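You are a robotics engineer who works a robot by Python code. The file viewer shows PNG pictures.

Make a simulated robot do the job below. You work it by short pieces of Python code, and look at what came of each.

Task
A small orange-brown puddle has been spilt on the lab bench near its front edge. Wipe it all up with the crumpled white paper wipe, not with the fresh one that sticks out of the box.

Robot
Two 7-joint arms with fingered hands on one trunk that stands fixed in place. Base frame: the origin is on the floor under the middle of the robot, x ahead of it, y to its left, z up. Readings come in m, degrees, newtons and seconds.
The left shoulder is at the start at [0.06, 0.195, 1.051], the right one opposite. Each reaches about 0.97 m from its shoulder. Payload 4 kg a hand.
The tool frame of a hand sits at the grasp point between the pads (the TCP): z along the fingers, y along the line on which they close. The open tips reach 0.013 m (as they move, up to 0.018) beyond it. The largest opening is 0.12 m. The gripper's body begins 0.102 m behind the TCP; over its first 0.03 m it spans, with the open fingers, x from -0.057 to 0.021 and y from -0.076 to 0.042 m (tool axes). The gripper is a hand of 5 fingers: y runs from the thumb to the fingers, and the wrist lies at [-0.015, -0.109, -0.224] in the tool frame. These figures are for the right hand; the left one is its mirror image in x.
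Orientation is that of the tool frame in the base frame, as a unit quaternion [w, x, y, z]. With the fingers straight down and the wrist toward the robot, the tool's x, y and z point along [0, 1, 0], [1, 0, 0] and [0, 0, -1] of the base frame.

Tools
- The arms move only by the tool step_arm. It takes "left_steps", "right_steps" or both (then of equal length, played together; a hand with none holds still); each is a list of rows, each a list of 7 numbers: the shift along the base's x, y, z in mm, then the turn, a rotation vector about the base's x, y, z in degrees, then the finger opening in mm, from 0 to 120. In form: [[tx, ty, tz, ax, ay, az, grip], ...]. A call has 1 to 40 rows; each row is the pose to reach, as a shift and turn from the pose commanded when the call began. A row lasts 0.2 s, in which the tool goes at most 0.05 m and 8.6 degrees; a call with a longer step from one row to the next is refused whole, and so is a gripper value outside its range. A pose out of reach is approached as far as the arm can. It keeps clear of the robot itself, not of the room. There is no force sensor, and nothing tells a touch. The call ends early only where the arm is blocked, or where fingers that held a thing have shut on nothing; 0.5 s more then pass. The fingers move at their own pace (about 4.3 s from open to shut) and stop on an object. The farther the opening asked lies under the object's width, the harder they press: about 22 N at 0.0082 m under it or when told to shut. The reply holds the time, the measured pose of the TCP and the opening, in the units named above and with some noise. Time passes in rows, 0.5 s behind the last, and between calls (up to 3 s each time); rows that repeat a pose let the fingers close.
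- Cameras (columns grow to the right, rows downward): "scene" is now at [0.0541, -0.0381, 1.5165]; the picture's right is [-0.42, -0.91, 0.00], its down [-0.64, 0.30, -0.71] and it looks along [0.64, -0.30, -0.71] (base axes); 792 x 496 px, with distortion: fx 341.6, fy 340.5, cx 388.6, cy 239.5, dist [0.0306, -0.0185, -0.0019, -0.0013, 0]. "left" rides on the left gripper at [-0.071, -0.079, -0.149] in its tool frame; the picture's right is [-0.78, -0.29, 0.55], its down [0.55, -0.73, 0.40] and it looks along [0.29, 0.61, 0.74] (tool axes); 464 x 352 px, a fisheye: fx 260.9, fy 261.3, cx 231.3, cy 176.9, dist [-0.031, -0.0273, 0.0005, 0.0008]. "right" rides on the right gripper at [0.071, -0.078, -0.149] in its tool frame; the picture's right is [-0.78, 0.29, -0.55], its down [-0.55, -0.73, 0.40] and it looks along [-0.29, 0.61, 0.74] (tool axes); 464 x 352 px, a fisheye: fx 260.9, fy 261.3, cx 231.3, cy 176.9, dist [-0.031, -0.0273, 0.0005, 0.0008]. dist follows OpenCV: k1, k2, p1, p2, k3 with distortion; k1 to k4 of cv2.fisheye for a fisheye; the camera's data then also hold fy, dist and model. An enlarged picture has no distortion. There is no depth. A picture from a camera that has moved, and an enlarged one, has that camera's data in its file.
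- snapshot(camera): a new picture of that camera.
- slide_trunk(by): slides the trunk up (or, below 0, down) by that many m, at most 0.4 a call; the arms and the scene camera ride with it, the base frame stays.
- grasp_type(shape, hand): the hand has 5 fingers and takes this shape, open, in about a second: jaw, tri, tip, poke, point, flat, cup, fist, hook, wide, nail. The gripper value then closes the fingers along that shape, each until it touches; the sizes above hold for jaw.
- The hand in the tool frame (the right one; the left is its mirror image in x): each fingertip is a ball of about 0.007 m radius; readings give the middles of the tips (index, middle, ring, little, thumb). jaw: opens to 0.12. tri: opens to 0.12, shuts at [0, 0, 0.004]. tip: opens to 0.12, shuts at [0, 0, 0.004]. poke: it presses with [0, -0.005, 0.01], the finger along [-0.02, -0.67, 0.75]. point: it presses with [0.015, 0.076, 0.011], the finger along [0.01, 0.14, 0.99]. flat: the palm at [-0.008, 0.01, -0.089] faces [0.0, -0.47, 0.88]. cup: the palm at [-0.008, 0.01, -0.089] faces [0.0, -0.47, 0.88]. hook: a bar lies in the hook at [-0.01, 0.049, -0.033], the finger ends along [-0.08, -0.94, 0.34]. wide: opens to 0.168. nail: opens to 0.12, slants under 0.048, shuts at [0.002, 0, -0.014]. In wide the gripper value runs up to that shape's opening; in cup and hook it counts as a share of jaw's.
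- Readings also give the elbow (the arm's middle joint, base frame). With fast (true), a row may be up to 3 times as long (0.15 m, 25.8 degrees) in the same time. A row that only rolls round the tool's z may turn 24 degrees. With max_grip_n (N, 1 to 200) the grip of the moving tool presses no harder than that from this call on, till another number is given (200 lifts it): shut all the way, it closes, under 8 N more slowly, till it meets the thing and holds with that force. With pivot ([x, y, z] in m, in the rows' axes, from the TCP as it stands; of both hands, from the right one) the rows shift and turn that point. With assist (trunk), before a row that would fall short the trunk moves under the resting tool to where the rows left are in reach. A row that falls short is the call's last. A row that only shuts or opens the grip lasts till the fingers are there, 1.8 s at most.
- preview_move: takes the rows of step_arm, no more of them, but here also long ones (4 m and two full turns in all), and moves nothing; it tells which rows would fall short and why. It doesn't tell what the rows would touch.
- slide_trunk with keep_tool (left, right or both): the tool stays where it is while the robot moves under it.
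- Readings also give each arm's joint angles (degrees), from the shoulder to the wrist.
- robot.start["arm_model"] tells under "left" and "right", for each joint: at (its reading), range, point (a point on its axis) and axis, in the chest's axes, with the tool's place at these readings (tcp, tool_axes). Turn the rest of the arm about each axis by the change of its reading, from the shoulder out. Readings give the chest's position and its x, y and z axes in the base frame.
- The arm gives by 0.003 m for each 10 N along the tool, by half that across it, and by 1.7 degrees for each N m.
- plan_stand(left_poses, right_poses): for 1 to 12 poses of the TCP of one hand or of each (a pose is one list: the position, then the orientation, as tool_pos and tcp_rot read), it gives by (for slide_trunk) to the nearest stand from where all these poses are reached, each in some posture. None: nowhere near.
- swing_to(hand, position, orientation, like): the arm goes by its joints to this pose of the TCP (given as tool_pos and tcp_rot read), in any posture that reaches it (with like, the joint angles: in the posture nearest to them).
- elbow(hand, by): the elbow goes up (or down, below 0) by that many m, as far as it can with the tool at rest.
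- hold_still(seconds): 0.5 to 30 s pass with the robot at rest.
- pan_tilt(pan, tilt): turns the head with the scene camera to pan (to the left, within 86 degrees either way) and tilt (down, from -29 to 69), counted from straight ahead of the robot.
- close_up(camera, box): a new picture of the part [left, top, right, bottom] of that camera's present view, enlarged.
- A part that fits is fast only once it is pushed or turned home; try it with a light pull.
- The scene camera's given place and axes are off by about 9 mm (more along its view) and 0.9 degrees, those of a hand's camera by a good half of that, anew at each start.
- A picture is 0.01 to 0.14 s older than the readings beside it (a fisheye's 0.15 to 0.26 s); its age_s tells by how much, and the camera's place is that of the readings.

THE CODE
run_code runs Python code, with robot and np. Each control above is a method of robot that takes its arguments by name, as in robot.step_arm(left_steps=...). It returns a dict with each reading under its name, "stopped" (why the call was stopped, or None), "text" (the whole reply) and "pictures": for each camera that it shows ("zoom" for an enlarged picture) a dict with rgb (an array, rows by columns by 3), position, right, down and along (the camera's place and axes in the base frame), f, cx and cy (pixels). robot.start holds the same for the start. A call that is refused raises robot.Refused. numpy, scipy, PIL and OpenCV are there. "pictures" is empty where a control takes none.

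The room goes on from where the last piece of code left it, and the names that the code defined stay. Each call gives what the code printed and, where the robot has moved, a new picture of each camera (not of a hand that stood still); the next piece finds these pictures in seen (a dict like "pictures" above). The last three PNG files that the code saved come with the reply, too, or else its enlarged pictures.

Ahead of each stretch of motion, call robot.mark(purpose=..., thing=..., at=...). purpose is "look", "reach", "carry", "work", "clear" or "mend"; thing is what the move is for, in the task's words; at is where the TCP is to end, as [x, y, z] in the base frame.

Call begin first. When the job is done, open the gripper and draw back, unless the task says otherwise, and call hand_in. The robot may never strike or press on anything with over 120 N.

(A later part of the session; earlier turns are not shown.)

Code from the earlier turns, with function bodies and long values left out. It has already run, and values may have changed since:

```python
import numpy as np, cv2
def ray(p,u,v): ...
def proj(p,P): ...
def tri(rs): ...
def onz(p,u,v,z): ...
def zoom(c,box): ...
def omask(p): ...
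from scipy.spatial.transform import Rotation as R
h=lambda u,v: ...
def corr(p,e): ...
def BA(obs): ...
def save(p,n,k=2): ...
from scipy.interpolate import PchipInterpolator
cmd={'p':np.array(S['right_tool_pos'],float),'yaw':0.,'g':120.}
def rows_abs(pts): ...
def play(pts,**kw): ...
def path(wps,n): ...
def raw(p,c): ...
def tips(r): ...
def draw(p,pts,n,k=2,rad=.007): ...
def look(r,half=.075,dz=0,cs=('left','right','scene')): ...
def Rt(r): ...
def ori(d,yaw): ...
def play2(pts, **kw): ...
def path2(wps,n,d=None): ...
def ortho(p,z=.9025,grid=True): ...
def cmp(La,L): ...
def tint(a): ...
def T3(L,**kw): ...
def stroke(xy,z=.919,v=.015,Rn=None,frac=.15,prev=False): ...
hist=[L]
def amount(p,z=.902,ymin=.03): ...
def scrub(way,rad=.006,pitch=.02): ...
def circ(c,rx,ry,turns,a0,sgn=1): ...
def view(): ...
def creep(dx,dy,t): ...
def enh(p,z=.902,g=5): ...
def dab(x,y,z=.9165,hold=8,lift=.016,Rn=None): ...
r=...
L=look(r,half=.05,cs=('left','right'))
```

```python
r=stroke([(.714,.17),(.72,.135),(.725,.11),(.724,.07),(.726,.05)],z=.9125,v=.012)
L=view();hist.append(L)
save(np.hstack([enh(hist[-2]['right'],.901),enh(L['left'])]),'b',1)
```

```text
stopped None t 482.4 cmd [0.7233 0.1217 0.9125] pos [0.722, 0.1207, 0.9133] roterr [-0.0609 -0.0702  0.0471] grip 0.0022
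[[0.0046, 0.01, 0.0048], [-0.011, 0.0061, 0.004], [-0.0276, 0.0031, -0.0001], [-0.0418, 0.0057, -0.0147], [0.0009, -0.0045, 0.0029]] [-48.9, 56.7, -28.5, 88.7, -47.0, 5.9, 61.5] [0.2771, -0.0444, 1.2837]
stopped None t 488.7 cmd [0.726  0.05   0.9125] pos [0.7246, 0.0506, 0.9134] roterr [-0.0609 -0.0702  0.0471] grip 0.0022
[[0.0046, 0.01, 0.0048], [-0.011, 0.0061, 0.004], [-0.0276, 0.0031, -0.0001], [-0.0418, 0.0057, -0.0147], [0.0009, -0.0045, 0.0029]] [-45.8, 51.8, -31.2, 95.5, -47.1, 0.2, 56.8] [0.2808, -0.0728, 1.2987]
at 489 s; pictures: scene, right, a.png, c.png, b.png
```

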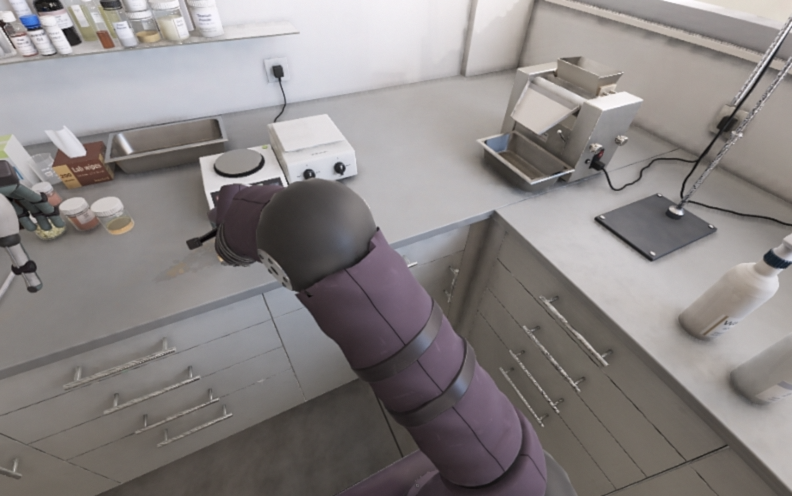

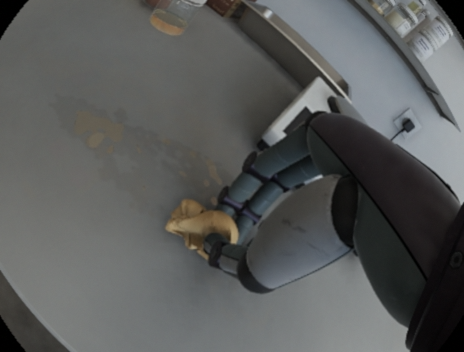

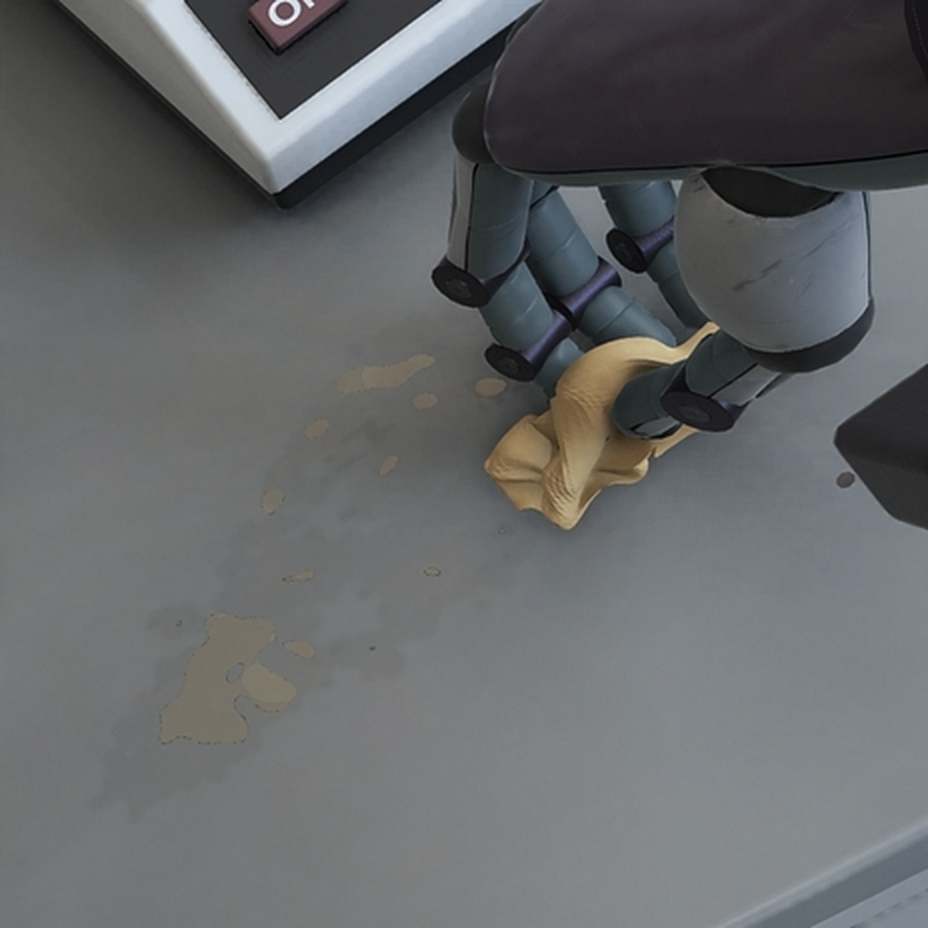

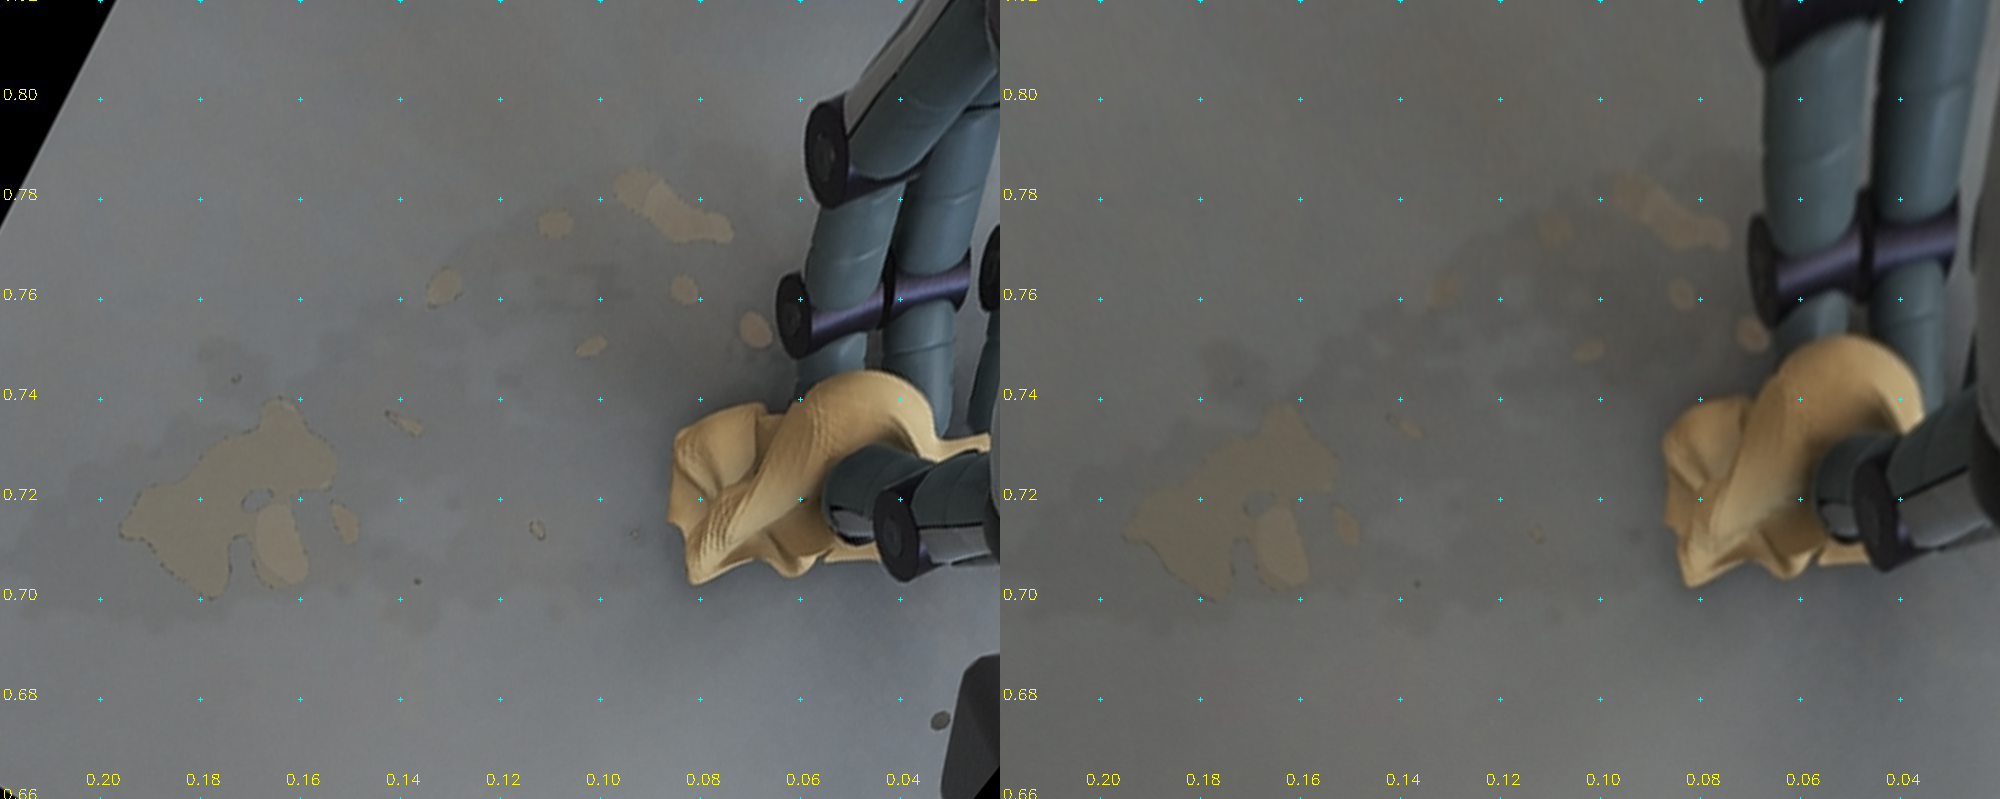

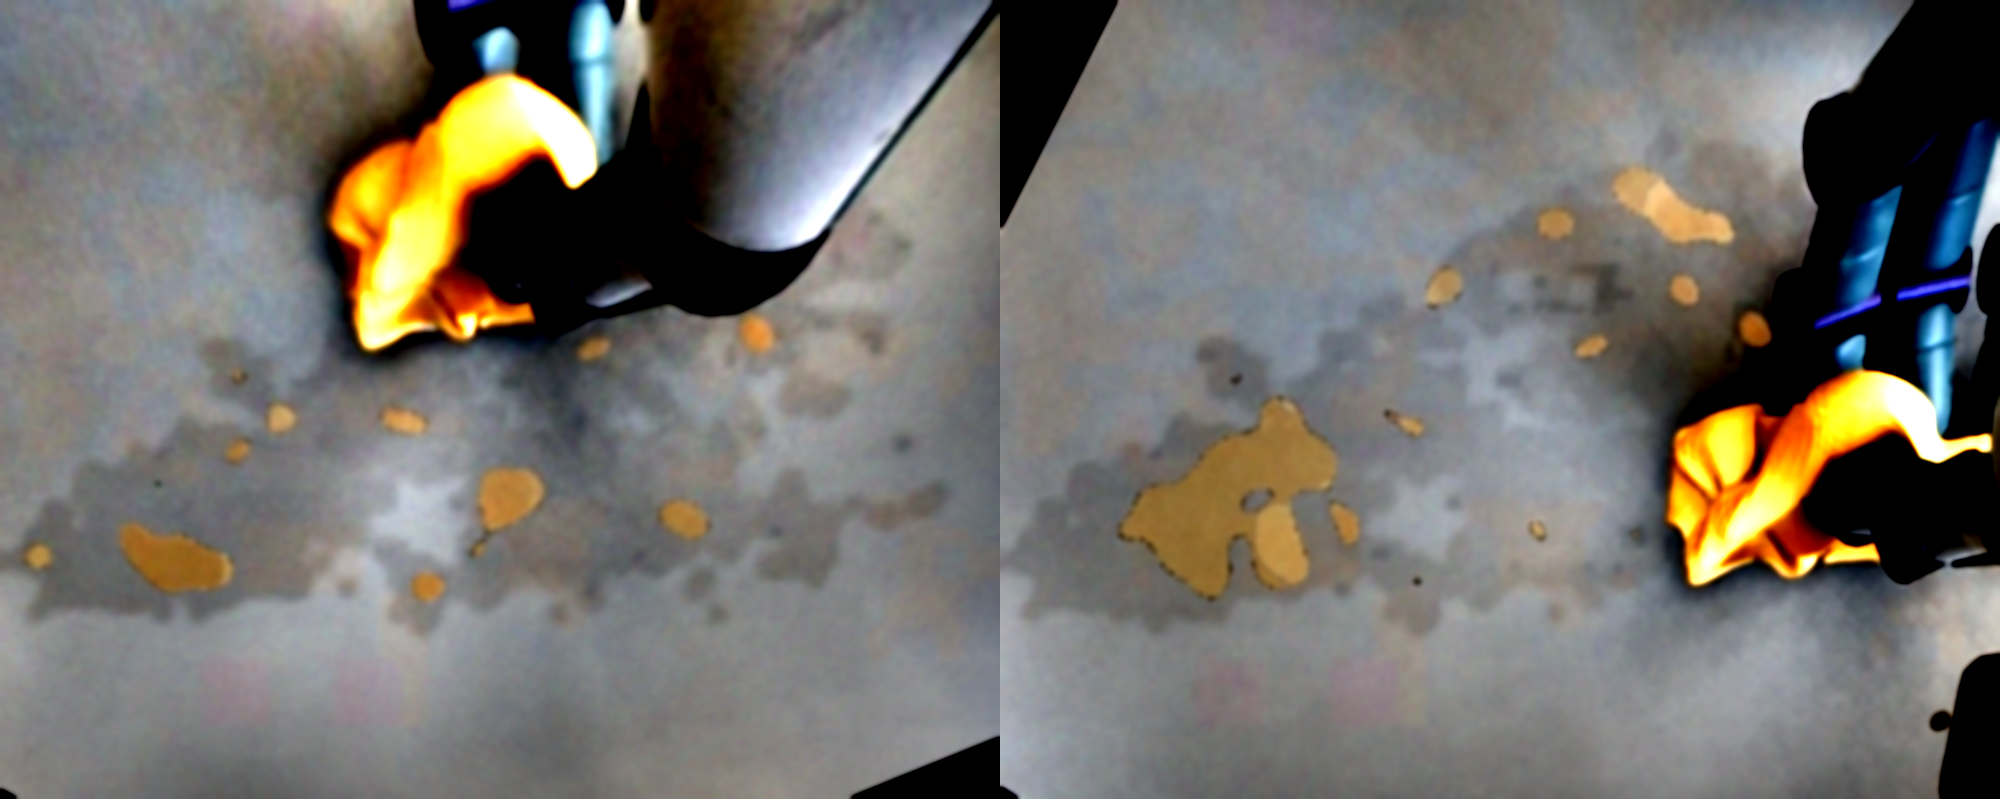

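```python
r=stroke([(.755,.055),(.779,.068),(.785,.088),(.771,.12),(.742,.152),(.724,.182),(.713,.178),(.716,.155),(.735,.125),(.752,.08),(.748,.025)],z=.9128,v=.009,prev=True)
L=view();hist.append(L);print(amount(L['left'],ymin=.068))
save(np.hstack([enh(hist[-2]['left']),enh(L['left'])]),'b',1)
```

```text
every row is in reach
right fingertips at the last pose, as now bent (base frame): [[0.756, 0.032, 0.91], [0.756, 0.015, 0.911], [0.757, -0.002, 0.913], [0.761, -0.016, 0.928], [0.742, 0.024, 0.909]]
stopped None t 496.2 cmd [0.7813 0.0724 0.9128] pos [0.7813, 0.072, 0.9142] roterr [-0.0834  0.0897  0.0504] grip 0.0022
[[0.0046, 0.01, 0.0048], [-0.011, 0.0061, 0.004], [-0.0276, 0.0031, -0.0001], [-0.0418, 0.0057, -0.0147], [0.0009, -0.0045, 0.0029]] [-31.1, 55.8, -12.5, 79.6, -55.9, 12.5, 55.6] [0.3298, -0.107, 1.2587]
stopped None t 503.3 cmd [0.7651 0.1279 0.9128] pos [0.7647, 0.1271, 0.9129] roterr [-0.0834  0.0897  0.0504] grip 0.0022
[[0.0046, 0.01, 0.0048], [-0.011, 0.0061, 0.004], [-0.0276, 0.0031, -0.0001], [-0.0418, 0.0057, -0.0147], [0.0009, -0.0045, 0.0029]] [-37.2, 58.8, -15.0, 77.7, -54.9, 14.2, 60.1] [0.3225, -0.0752, 1.2567]
stopped None t 510.7 cmd [0.7302 0.1772 0.9128] pos [0.7296, 0.1768, 0.9133] roterr [-0.0609 -0.0702  0.0471] grip 0.0021
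[[0.0046, 0.01, 0.0048], [-0.011, 0.0061, 0.004], [-0.0276, 0.0031, -0.0001], [-0.0418, 0.0057, -0.0147], [0.0007, -0.0055, 0.0028]] [-46.0, 60.5, -20.5, 79.9, -53.2, 13.6, 66.5] [0.2965, -0.0338, 1.2588]
stopped None t 518.0 cmd [0.7247 0.1396 0.9128] pos [0.7236, 0.1389, 0.914] roterr [-0.0834  0.0897  0.0504] grip 0.0023
[[0.0046, 0.01, 0.0048], [-0.011, 0.0061, 0.004], [-0.0276, 0.0031, -0.0001], [-0.0418, 0.0057, -0.0147], [0.0009, -0.0047, 0.0029]] [-47.7, 57.4, -25.8, 86.8, -52.8, 8.0, 66.7] [0.2833, -0.0404, 1.2763]
stopped None t 525.3 cmd [0.7516 0.0852 0.9128] pos [0.7509, 0.0853, 0.9157] roterr [-0.0834  0.0897  0.0504] grip 0.0023
[[0.0046, 0.01, 0.0048], [-0.011, 0.0061, 0.004], [-0.0276, 0.0031, -0.0001], [-0.0418, 0.0057, -0.0147], [0.0012, -0.0052, 0.0021]] [-39.1, 54.3, -21.4, 87.0, -58.1, 7.2, 64.2] [0.3057, -0.0829, 1.2838]
stopped None t 532.4 cmd [0.748  0.025  0.9128] pos [0.7474, 0.0234, 0.9136] roterr [-0.0834  0.0897  0.0504] grip 0.0023
[[0.0046, 0.01, 0.0048], [-0.011, 0.0061, 0.004], [-0.0276, 0.0031, -0.0001], [-0.0418, 0.0057, -0.0147], [0.0012, -0.0052, 0.0021]] [-37.9, 50.3, -25.7, 93.2, -57.6, 1.4, 61.1] [0.3, -0.1072, 1.296]
(np.float64(1458.08), np.float32(501.71384), array([0.3079, 0.3523, 0.3779]))
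at 532 s; pictures: scene, right, a.png, c.png, b.png
```

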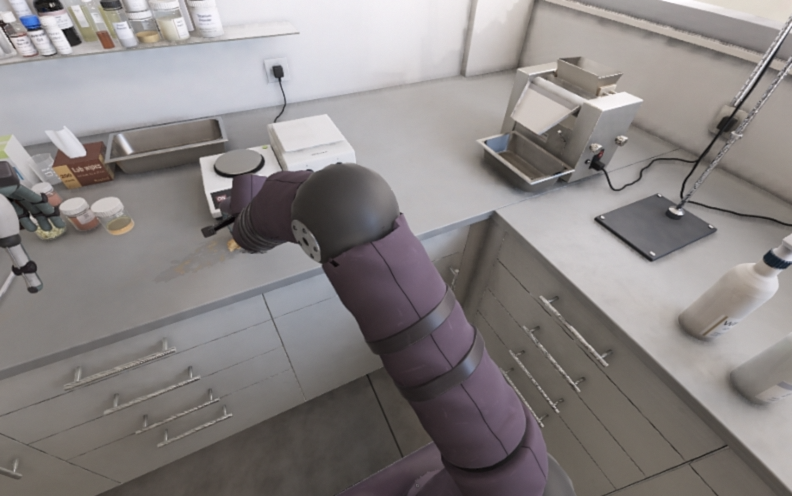

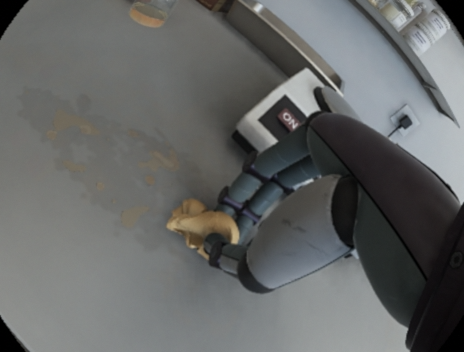

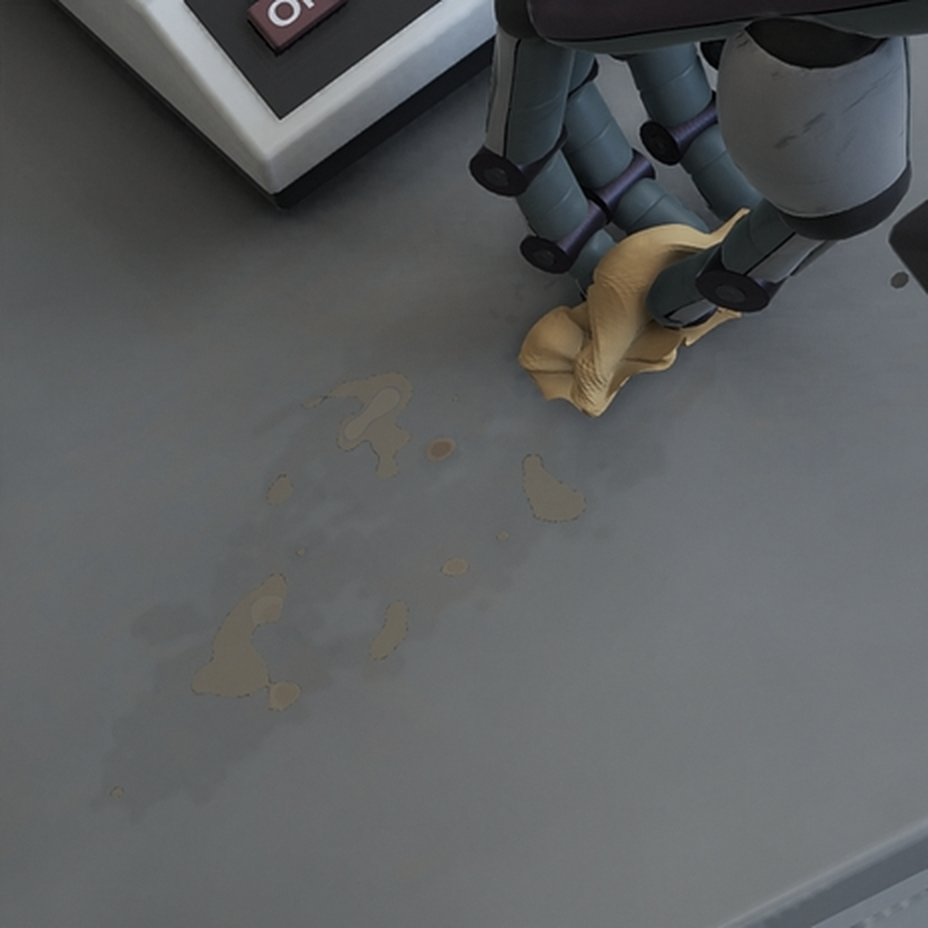

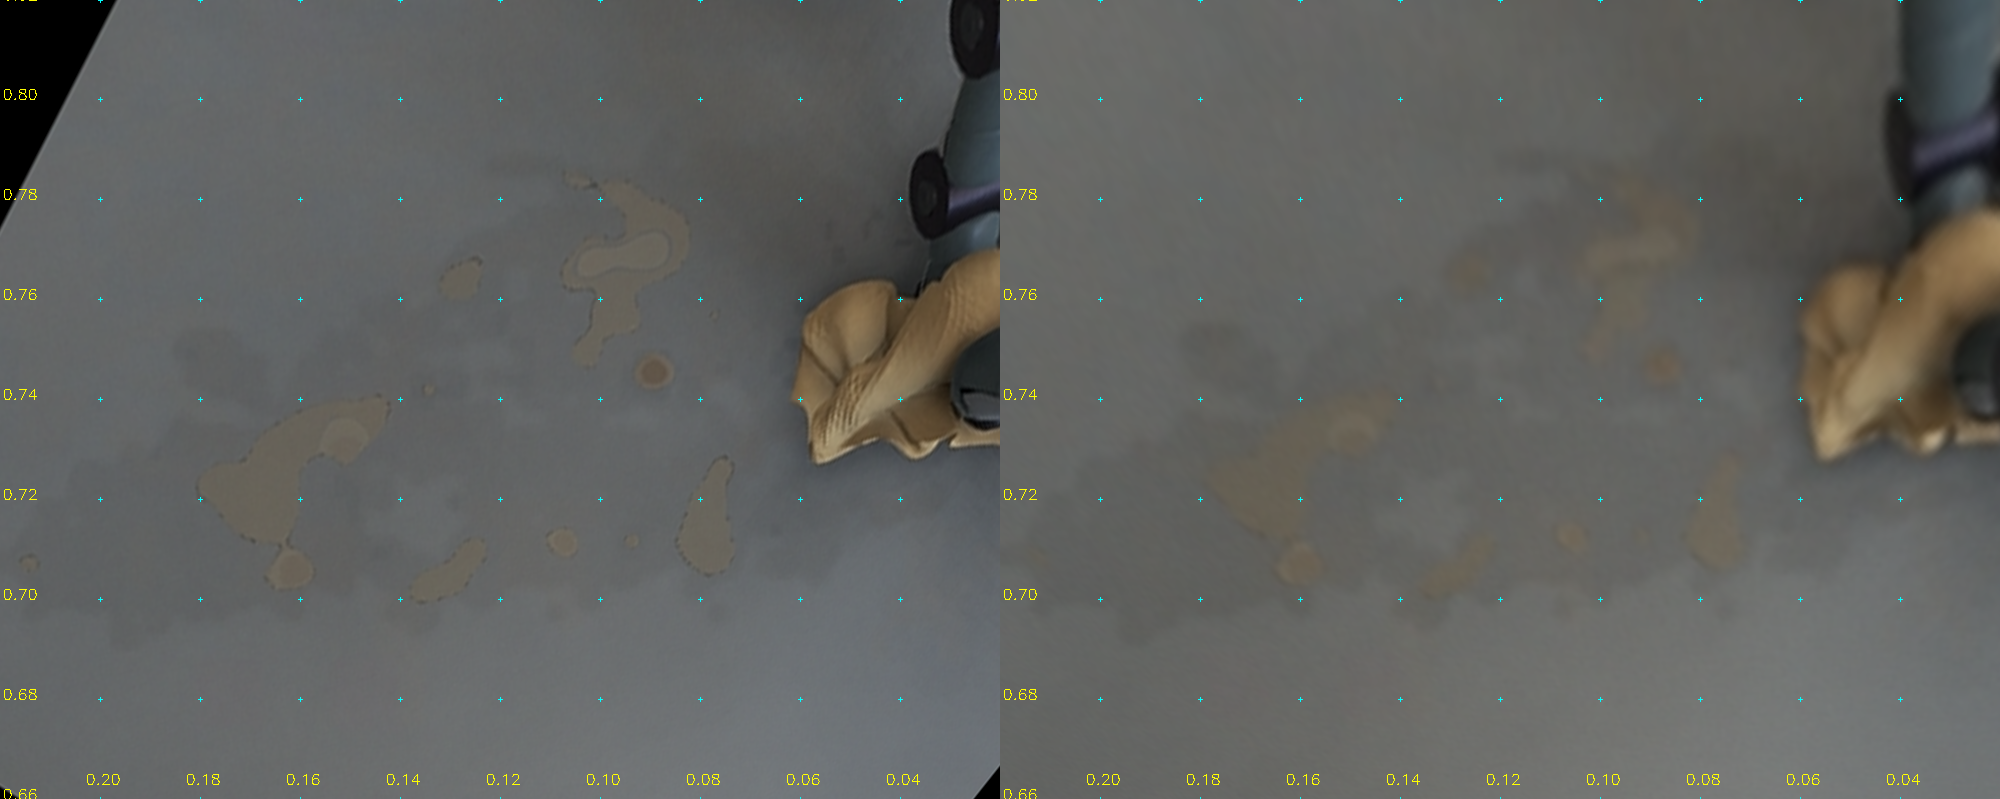

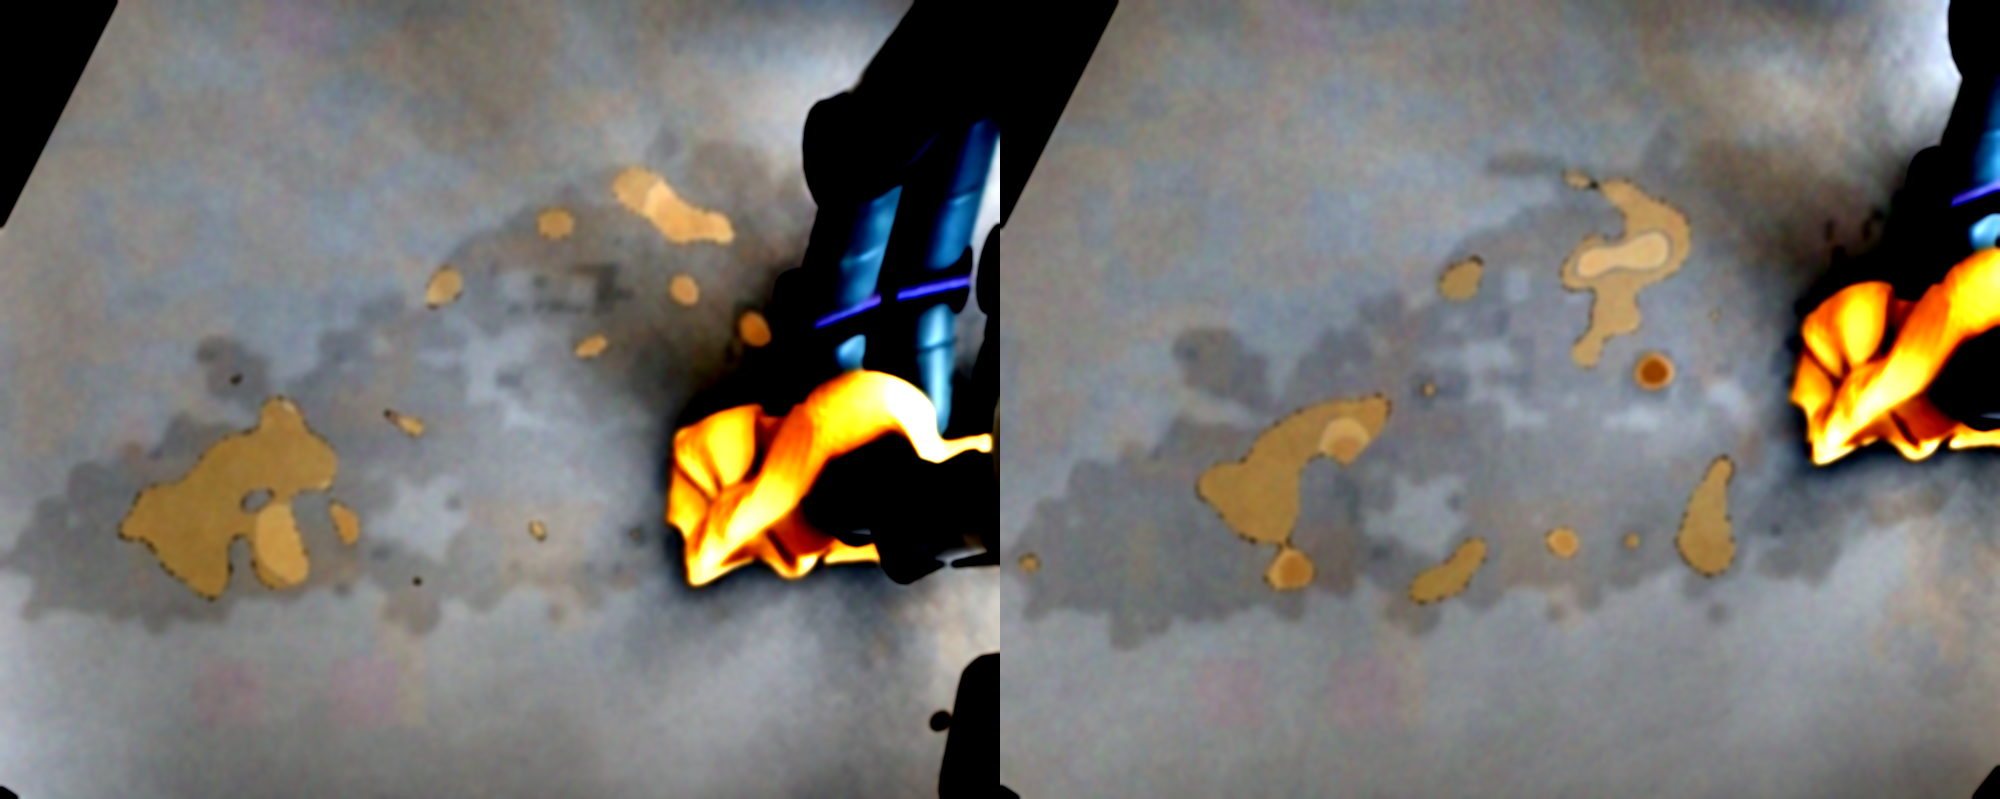

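```python
def stroke(xy,z=.919,v=.015,Rn=None,frac=.15,prev=False):
    g=cmd['g']
    W=np.array([cmd['p']]+[[p[0],p[1],p[2] if len(p)>2 else z] for p in xy])
    d=np.r_[0,np.cumsum(np.linalg.norm(np.diff(W,axis=0),axis=1))]
    f=PchipInterpolator(d,W);u=np.linspace(0,d[-1],3000);Q=f(u);s=np.r_[0,np.cumsum(np.linalg.norm(np.diff(Q,axis=0),axis=1))]
    n=int(np.ceil(s[-1]/(v*.2)));w=np.ones(n);w[0]=w[-1]=.5
    Q=f(np.interp(np.cumsum(w)/w.sum()*s[-1],s,u))
    R0=cmd['R'];rv=np.zeros(3) if Rn is None else (Rn*R0.inv()).as_rotvec()
    k=np.clip(np.arange(1,n+1)/(n*frac),0,1);k=k*k*(3-2*k)
    Rs=[R.from_rotvec(rv*a)*R0 for a in k]
    robot.mark(purpose='work',thing='wipe the puddle with the crumpled paper wipe',at=[float(x) for x in Q[-1]])
    for ch in np.array_split(np.arange(n),int(np.ceil(n/40))):
        r=play2([[*Q[i],*(Rs[i]*cmd['R'].inv()).as_rotvec(degrees=True),g] for i in ch])
        if r['stopped']: break
    return r
robot.mark(purpose='work',thing='hold the paper wipe loosely so that it soaks',at=[.748,.025,.918])
r=play2([[.748,.025,.9145,0,0,0,0],[.748,.025,.9145,0,0,0,14],[.747,.027,.917,0,0,0,14]])
r=stroke([(.732,.05),(.722,.075),(.72,.10)],z=.918,v=.005)
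L=view();hist.append(L)
```

```text
stopped None t 534.0 cmd [0.747 0.027 0.917] pos [0.746, 0.0262, 0.9175] roterr [-0.0834  0.0897  0.0504] grip 0.0146
[[0.0063, 0.0139, 0.005], [-0.0107, 0.0147, 0.0046], [-0.0276, 0.015, 0.0005], [-0.0411, 0.0172, -0.0147], [0.0005, -0.0166, 0.004]] [-38.1, 49.9, -25.5, 93.4, -57.5, 1.9, 61.1] [0.2988, -0.1081, 1.2967]
stopped None t 542.3 cmd [0.7265 0.061  0.918 ] pos [0.7265, 0.0594, 0.919] roterr [-0.0834  0.0897  0.0504] grip 0.0137
[[0.0063, 0.0139, 0.005], [-0.0107, 0.0147, 0.0046], [-0.0276, 0.015, 0.0005], [-0.0411, 0.0172, -0.0147], [0.0001, -0.0156, 0.0037]] [-45.5, 51.5, -30.4, 95.1, -53.7, 1.1, 63.1] [0.2822, -0.0763, 1.3014]
stopped None t 550.5 cmd [0.72  0.1   0.918] pos [0.7184, 0.0986, 0.9185] roterr [-0.0834  0.0897  0.0504] grip 0.0137
[[0.0063, 0.0139, 0.005], [-0.0107, 0.0147, 0.0046], [-0.0276, 0.015, 0.0005], [-0.0411, 0.0172, -0.0147], [0.0001, -0.0156, 0.0037]] [-48.4, 54.2, -29.9, 92.5, -51.6, 3.6, 64.5] [0.2755, -0.0548, 1.2956]
at 550 s; pictures: scene, right, a.png, b.png, c.png
```

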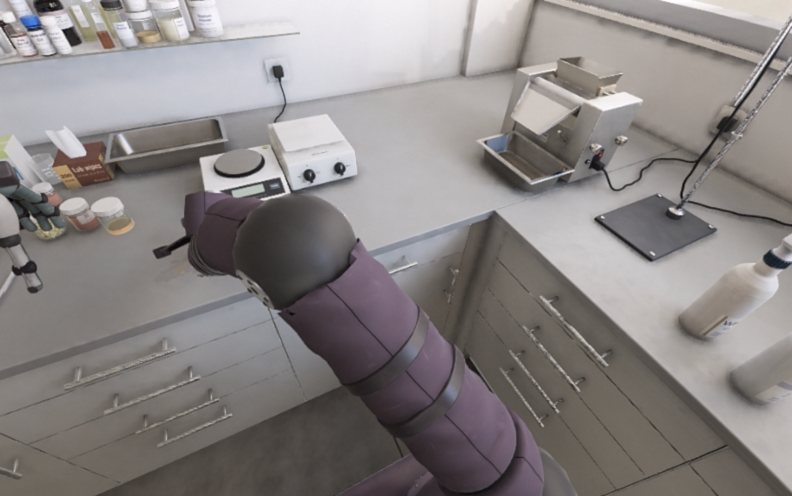

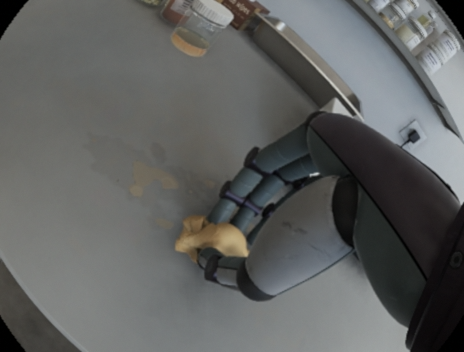

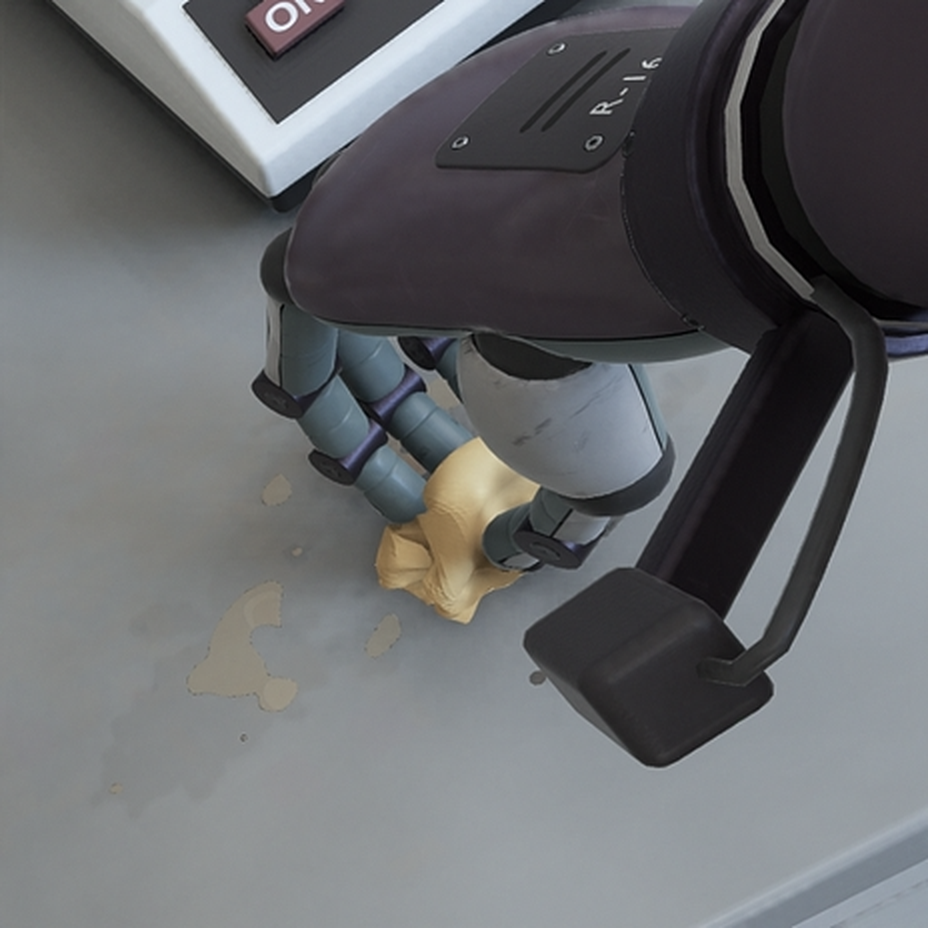

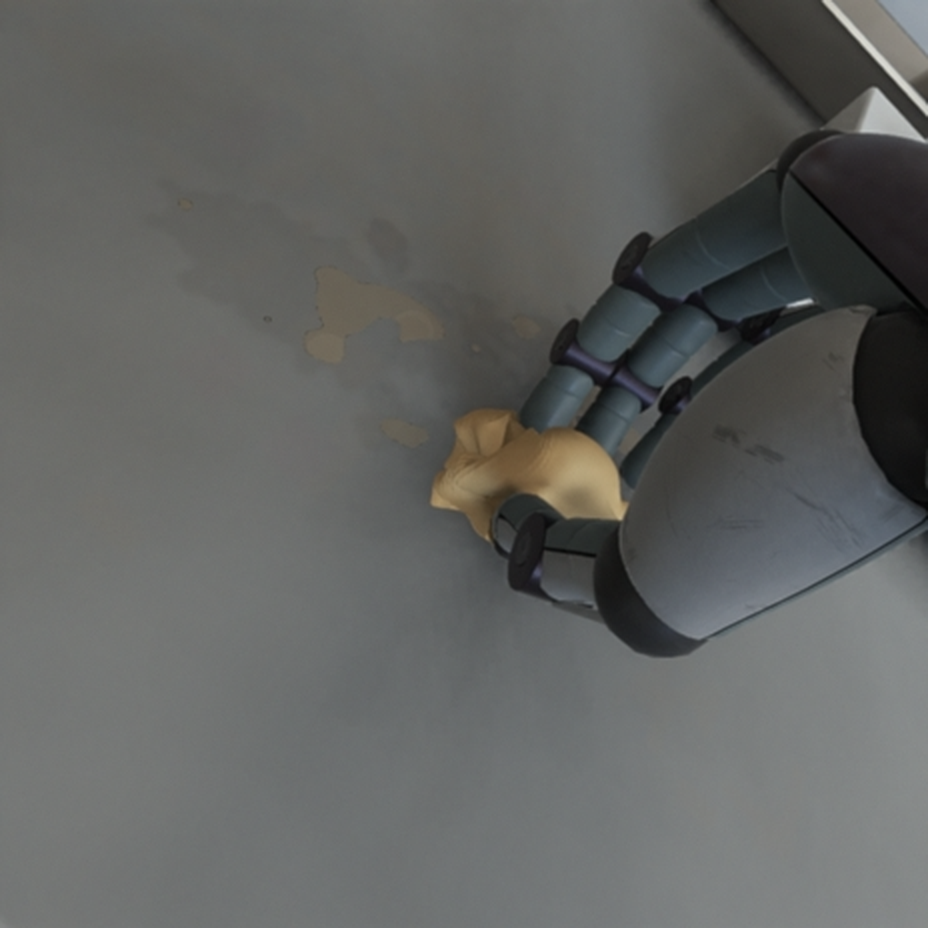

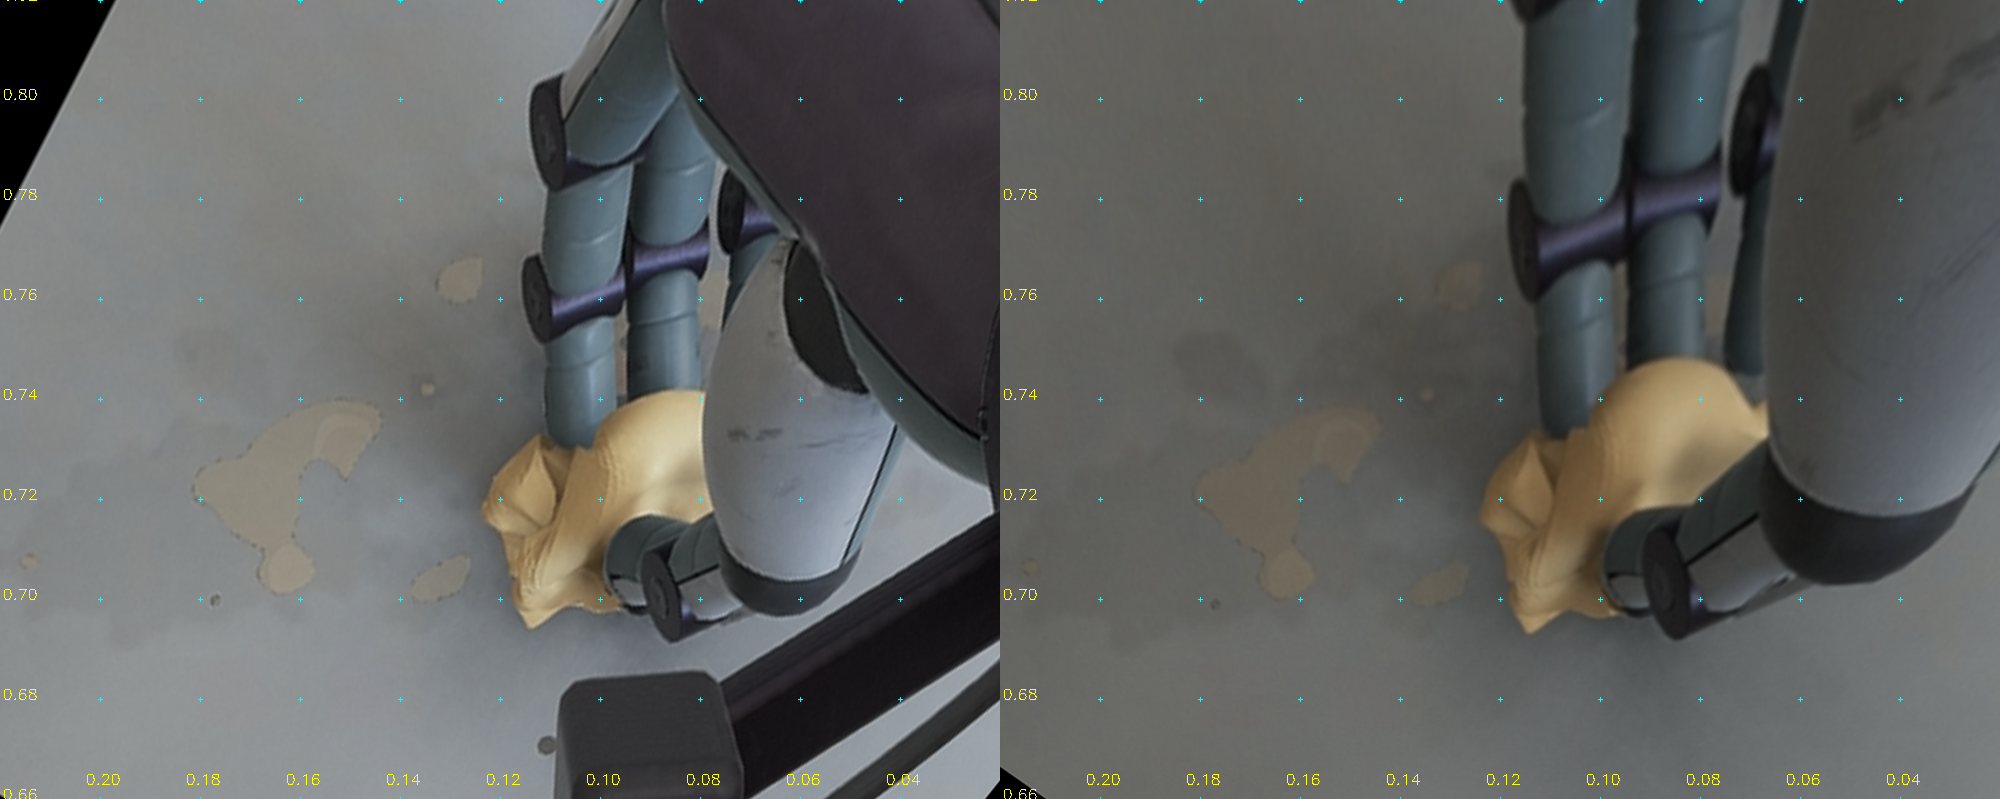

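```python
r=stroke([(.717,.13),(.718,.16),(.725,.174),(.735,.16),(.75,.138),(.768,.122),(.777,.10)],z=.918,v=.005)
L=view();hist.append(L)
save(np.hstack([enh(hist[-3]['right'],.901),enh(L['right'],.901)]),'b',1)
```

```text
stopped None t 557.5 cmd [0.717  0.1335 0.918 ] pos [0.7156, 0.1332, 0.9184] roterr [-0.0834  0.0897  0.0504] grip 0.0137
[[0.0063, 0.0139, 0.005], [-0.0107, 0.0147, 0.0046], [-0.0276, 0.015, 0.0005], [-0.0411, 0.0172, -0.0147], [0.0001, -0.0156, 0.0037]] [-49.9, 56.3, -28.3, 89.4, -50.5, 6.6, 65.5] [0.2735, -0.0373, 1.289]
stopped None t 564.6 cmd [0.72   0.1673 0.918 ] pos [0.7193, 0.1671, 0.9174] roterr [-0.0834  0.0897  0.0504] grip 0.0137
[[0.0063, 0.0139, 0.005], [-0.0107, 0.0147, 0.0046], [-0.0276, 0.015, 0.0005], [-0.0411, 0.0172, -0.0147], [0.0001, -0.0156, 0.0037]] [-48.0, 58.4, -23.2, 84.3, -54.3, 11.3, 68.6] [0.2851, -0.0362, 1.2757]
stopped None t 571.8 cmd [0.7394 0.1533 0.918 ] pos [0.7392, 0.1532, 0.9191] roterr [-0.0834  0.0897  0.0504] grip 0.0137
[[0.0063, 0.0139, 0.005], [-0.0107, 0.0147, 0.0046], [-0.0276, 0.015, 0.0005], [-0.0411, 0.0172, -0.0147], [0.0001, -0.0156, 0.0037]] [-43.2, 58.5, -19.2, 80.9, -54.2, 13.2, 64.5] [0.3019, -0.048, 1.2686]
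stopped None t 578.6 cmd [0.7619 0.1282 0.918 ] pos [0.7612, 0.1287, 0.9183] roterr [-0.0834  0.0897  0.0504] grip 0.0137
[[0.0063, 0.0139, 0.005], [-0.0107, 0.0147, 0.0046], [-0.0276, 0.015, 0.0005], [-0.0411, 0.0172, -0.0147], [0.0001, -0.0156, 0.0037]] [-38.0, 58.1, -15.5, 78.5, -54.2, 14.2, 59.9] [0.3171, -0.0709, 1.2609]
stopped None t 585.4 cmd [0.777 0.1   0.918] pos [0.7744, 0.099, 0.9187] roterr [-0.0834  0.0897  0.0504] grip 0.0137
[[0.0063, 0.0139, 0.005], [-0.0107, 0.0147, 0.0046], [-0.0276, 0.015, 0.0005], [-0.0411, 0.0172, -0.0147], [0.0001, -0.0156, 0.0037]] [-33.7, 57.4, -12.8, 77.3, -53.9, 14.4, 55.7] [0.3273, -0.092, 1.2576]
at 585 s; pictures: scene, right, a.png, c.png, b.png
```

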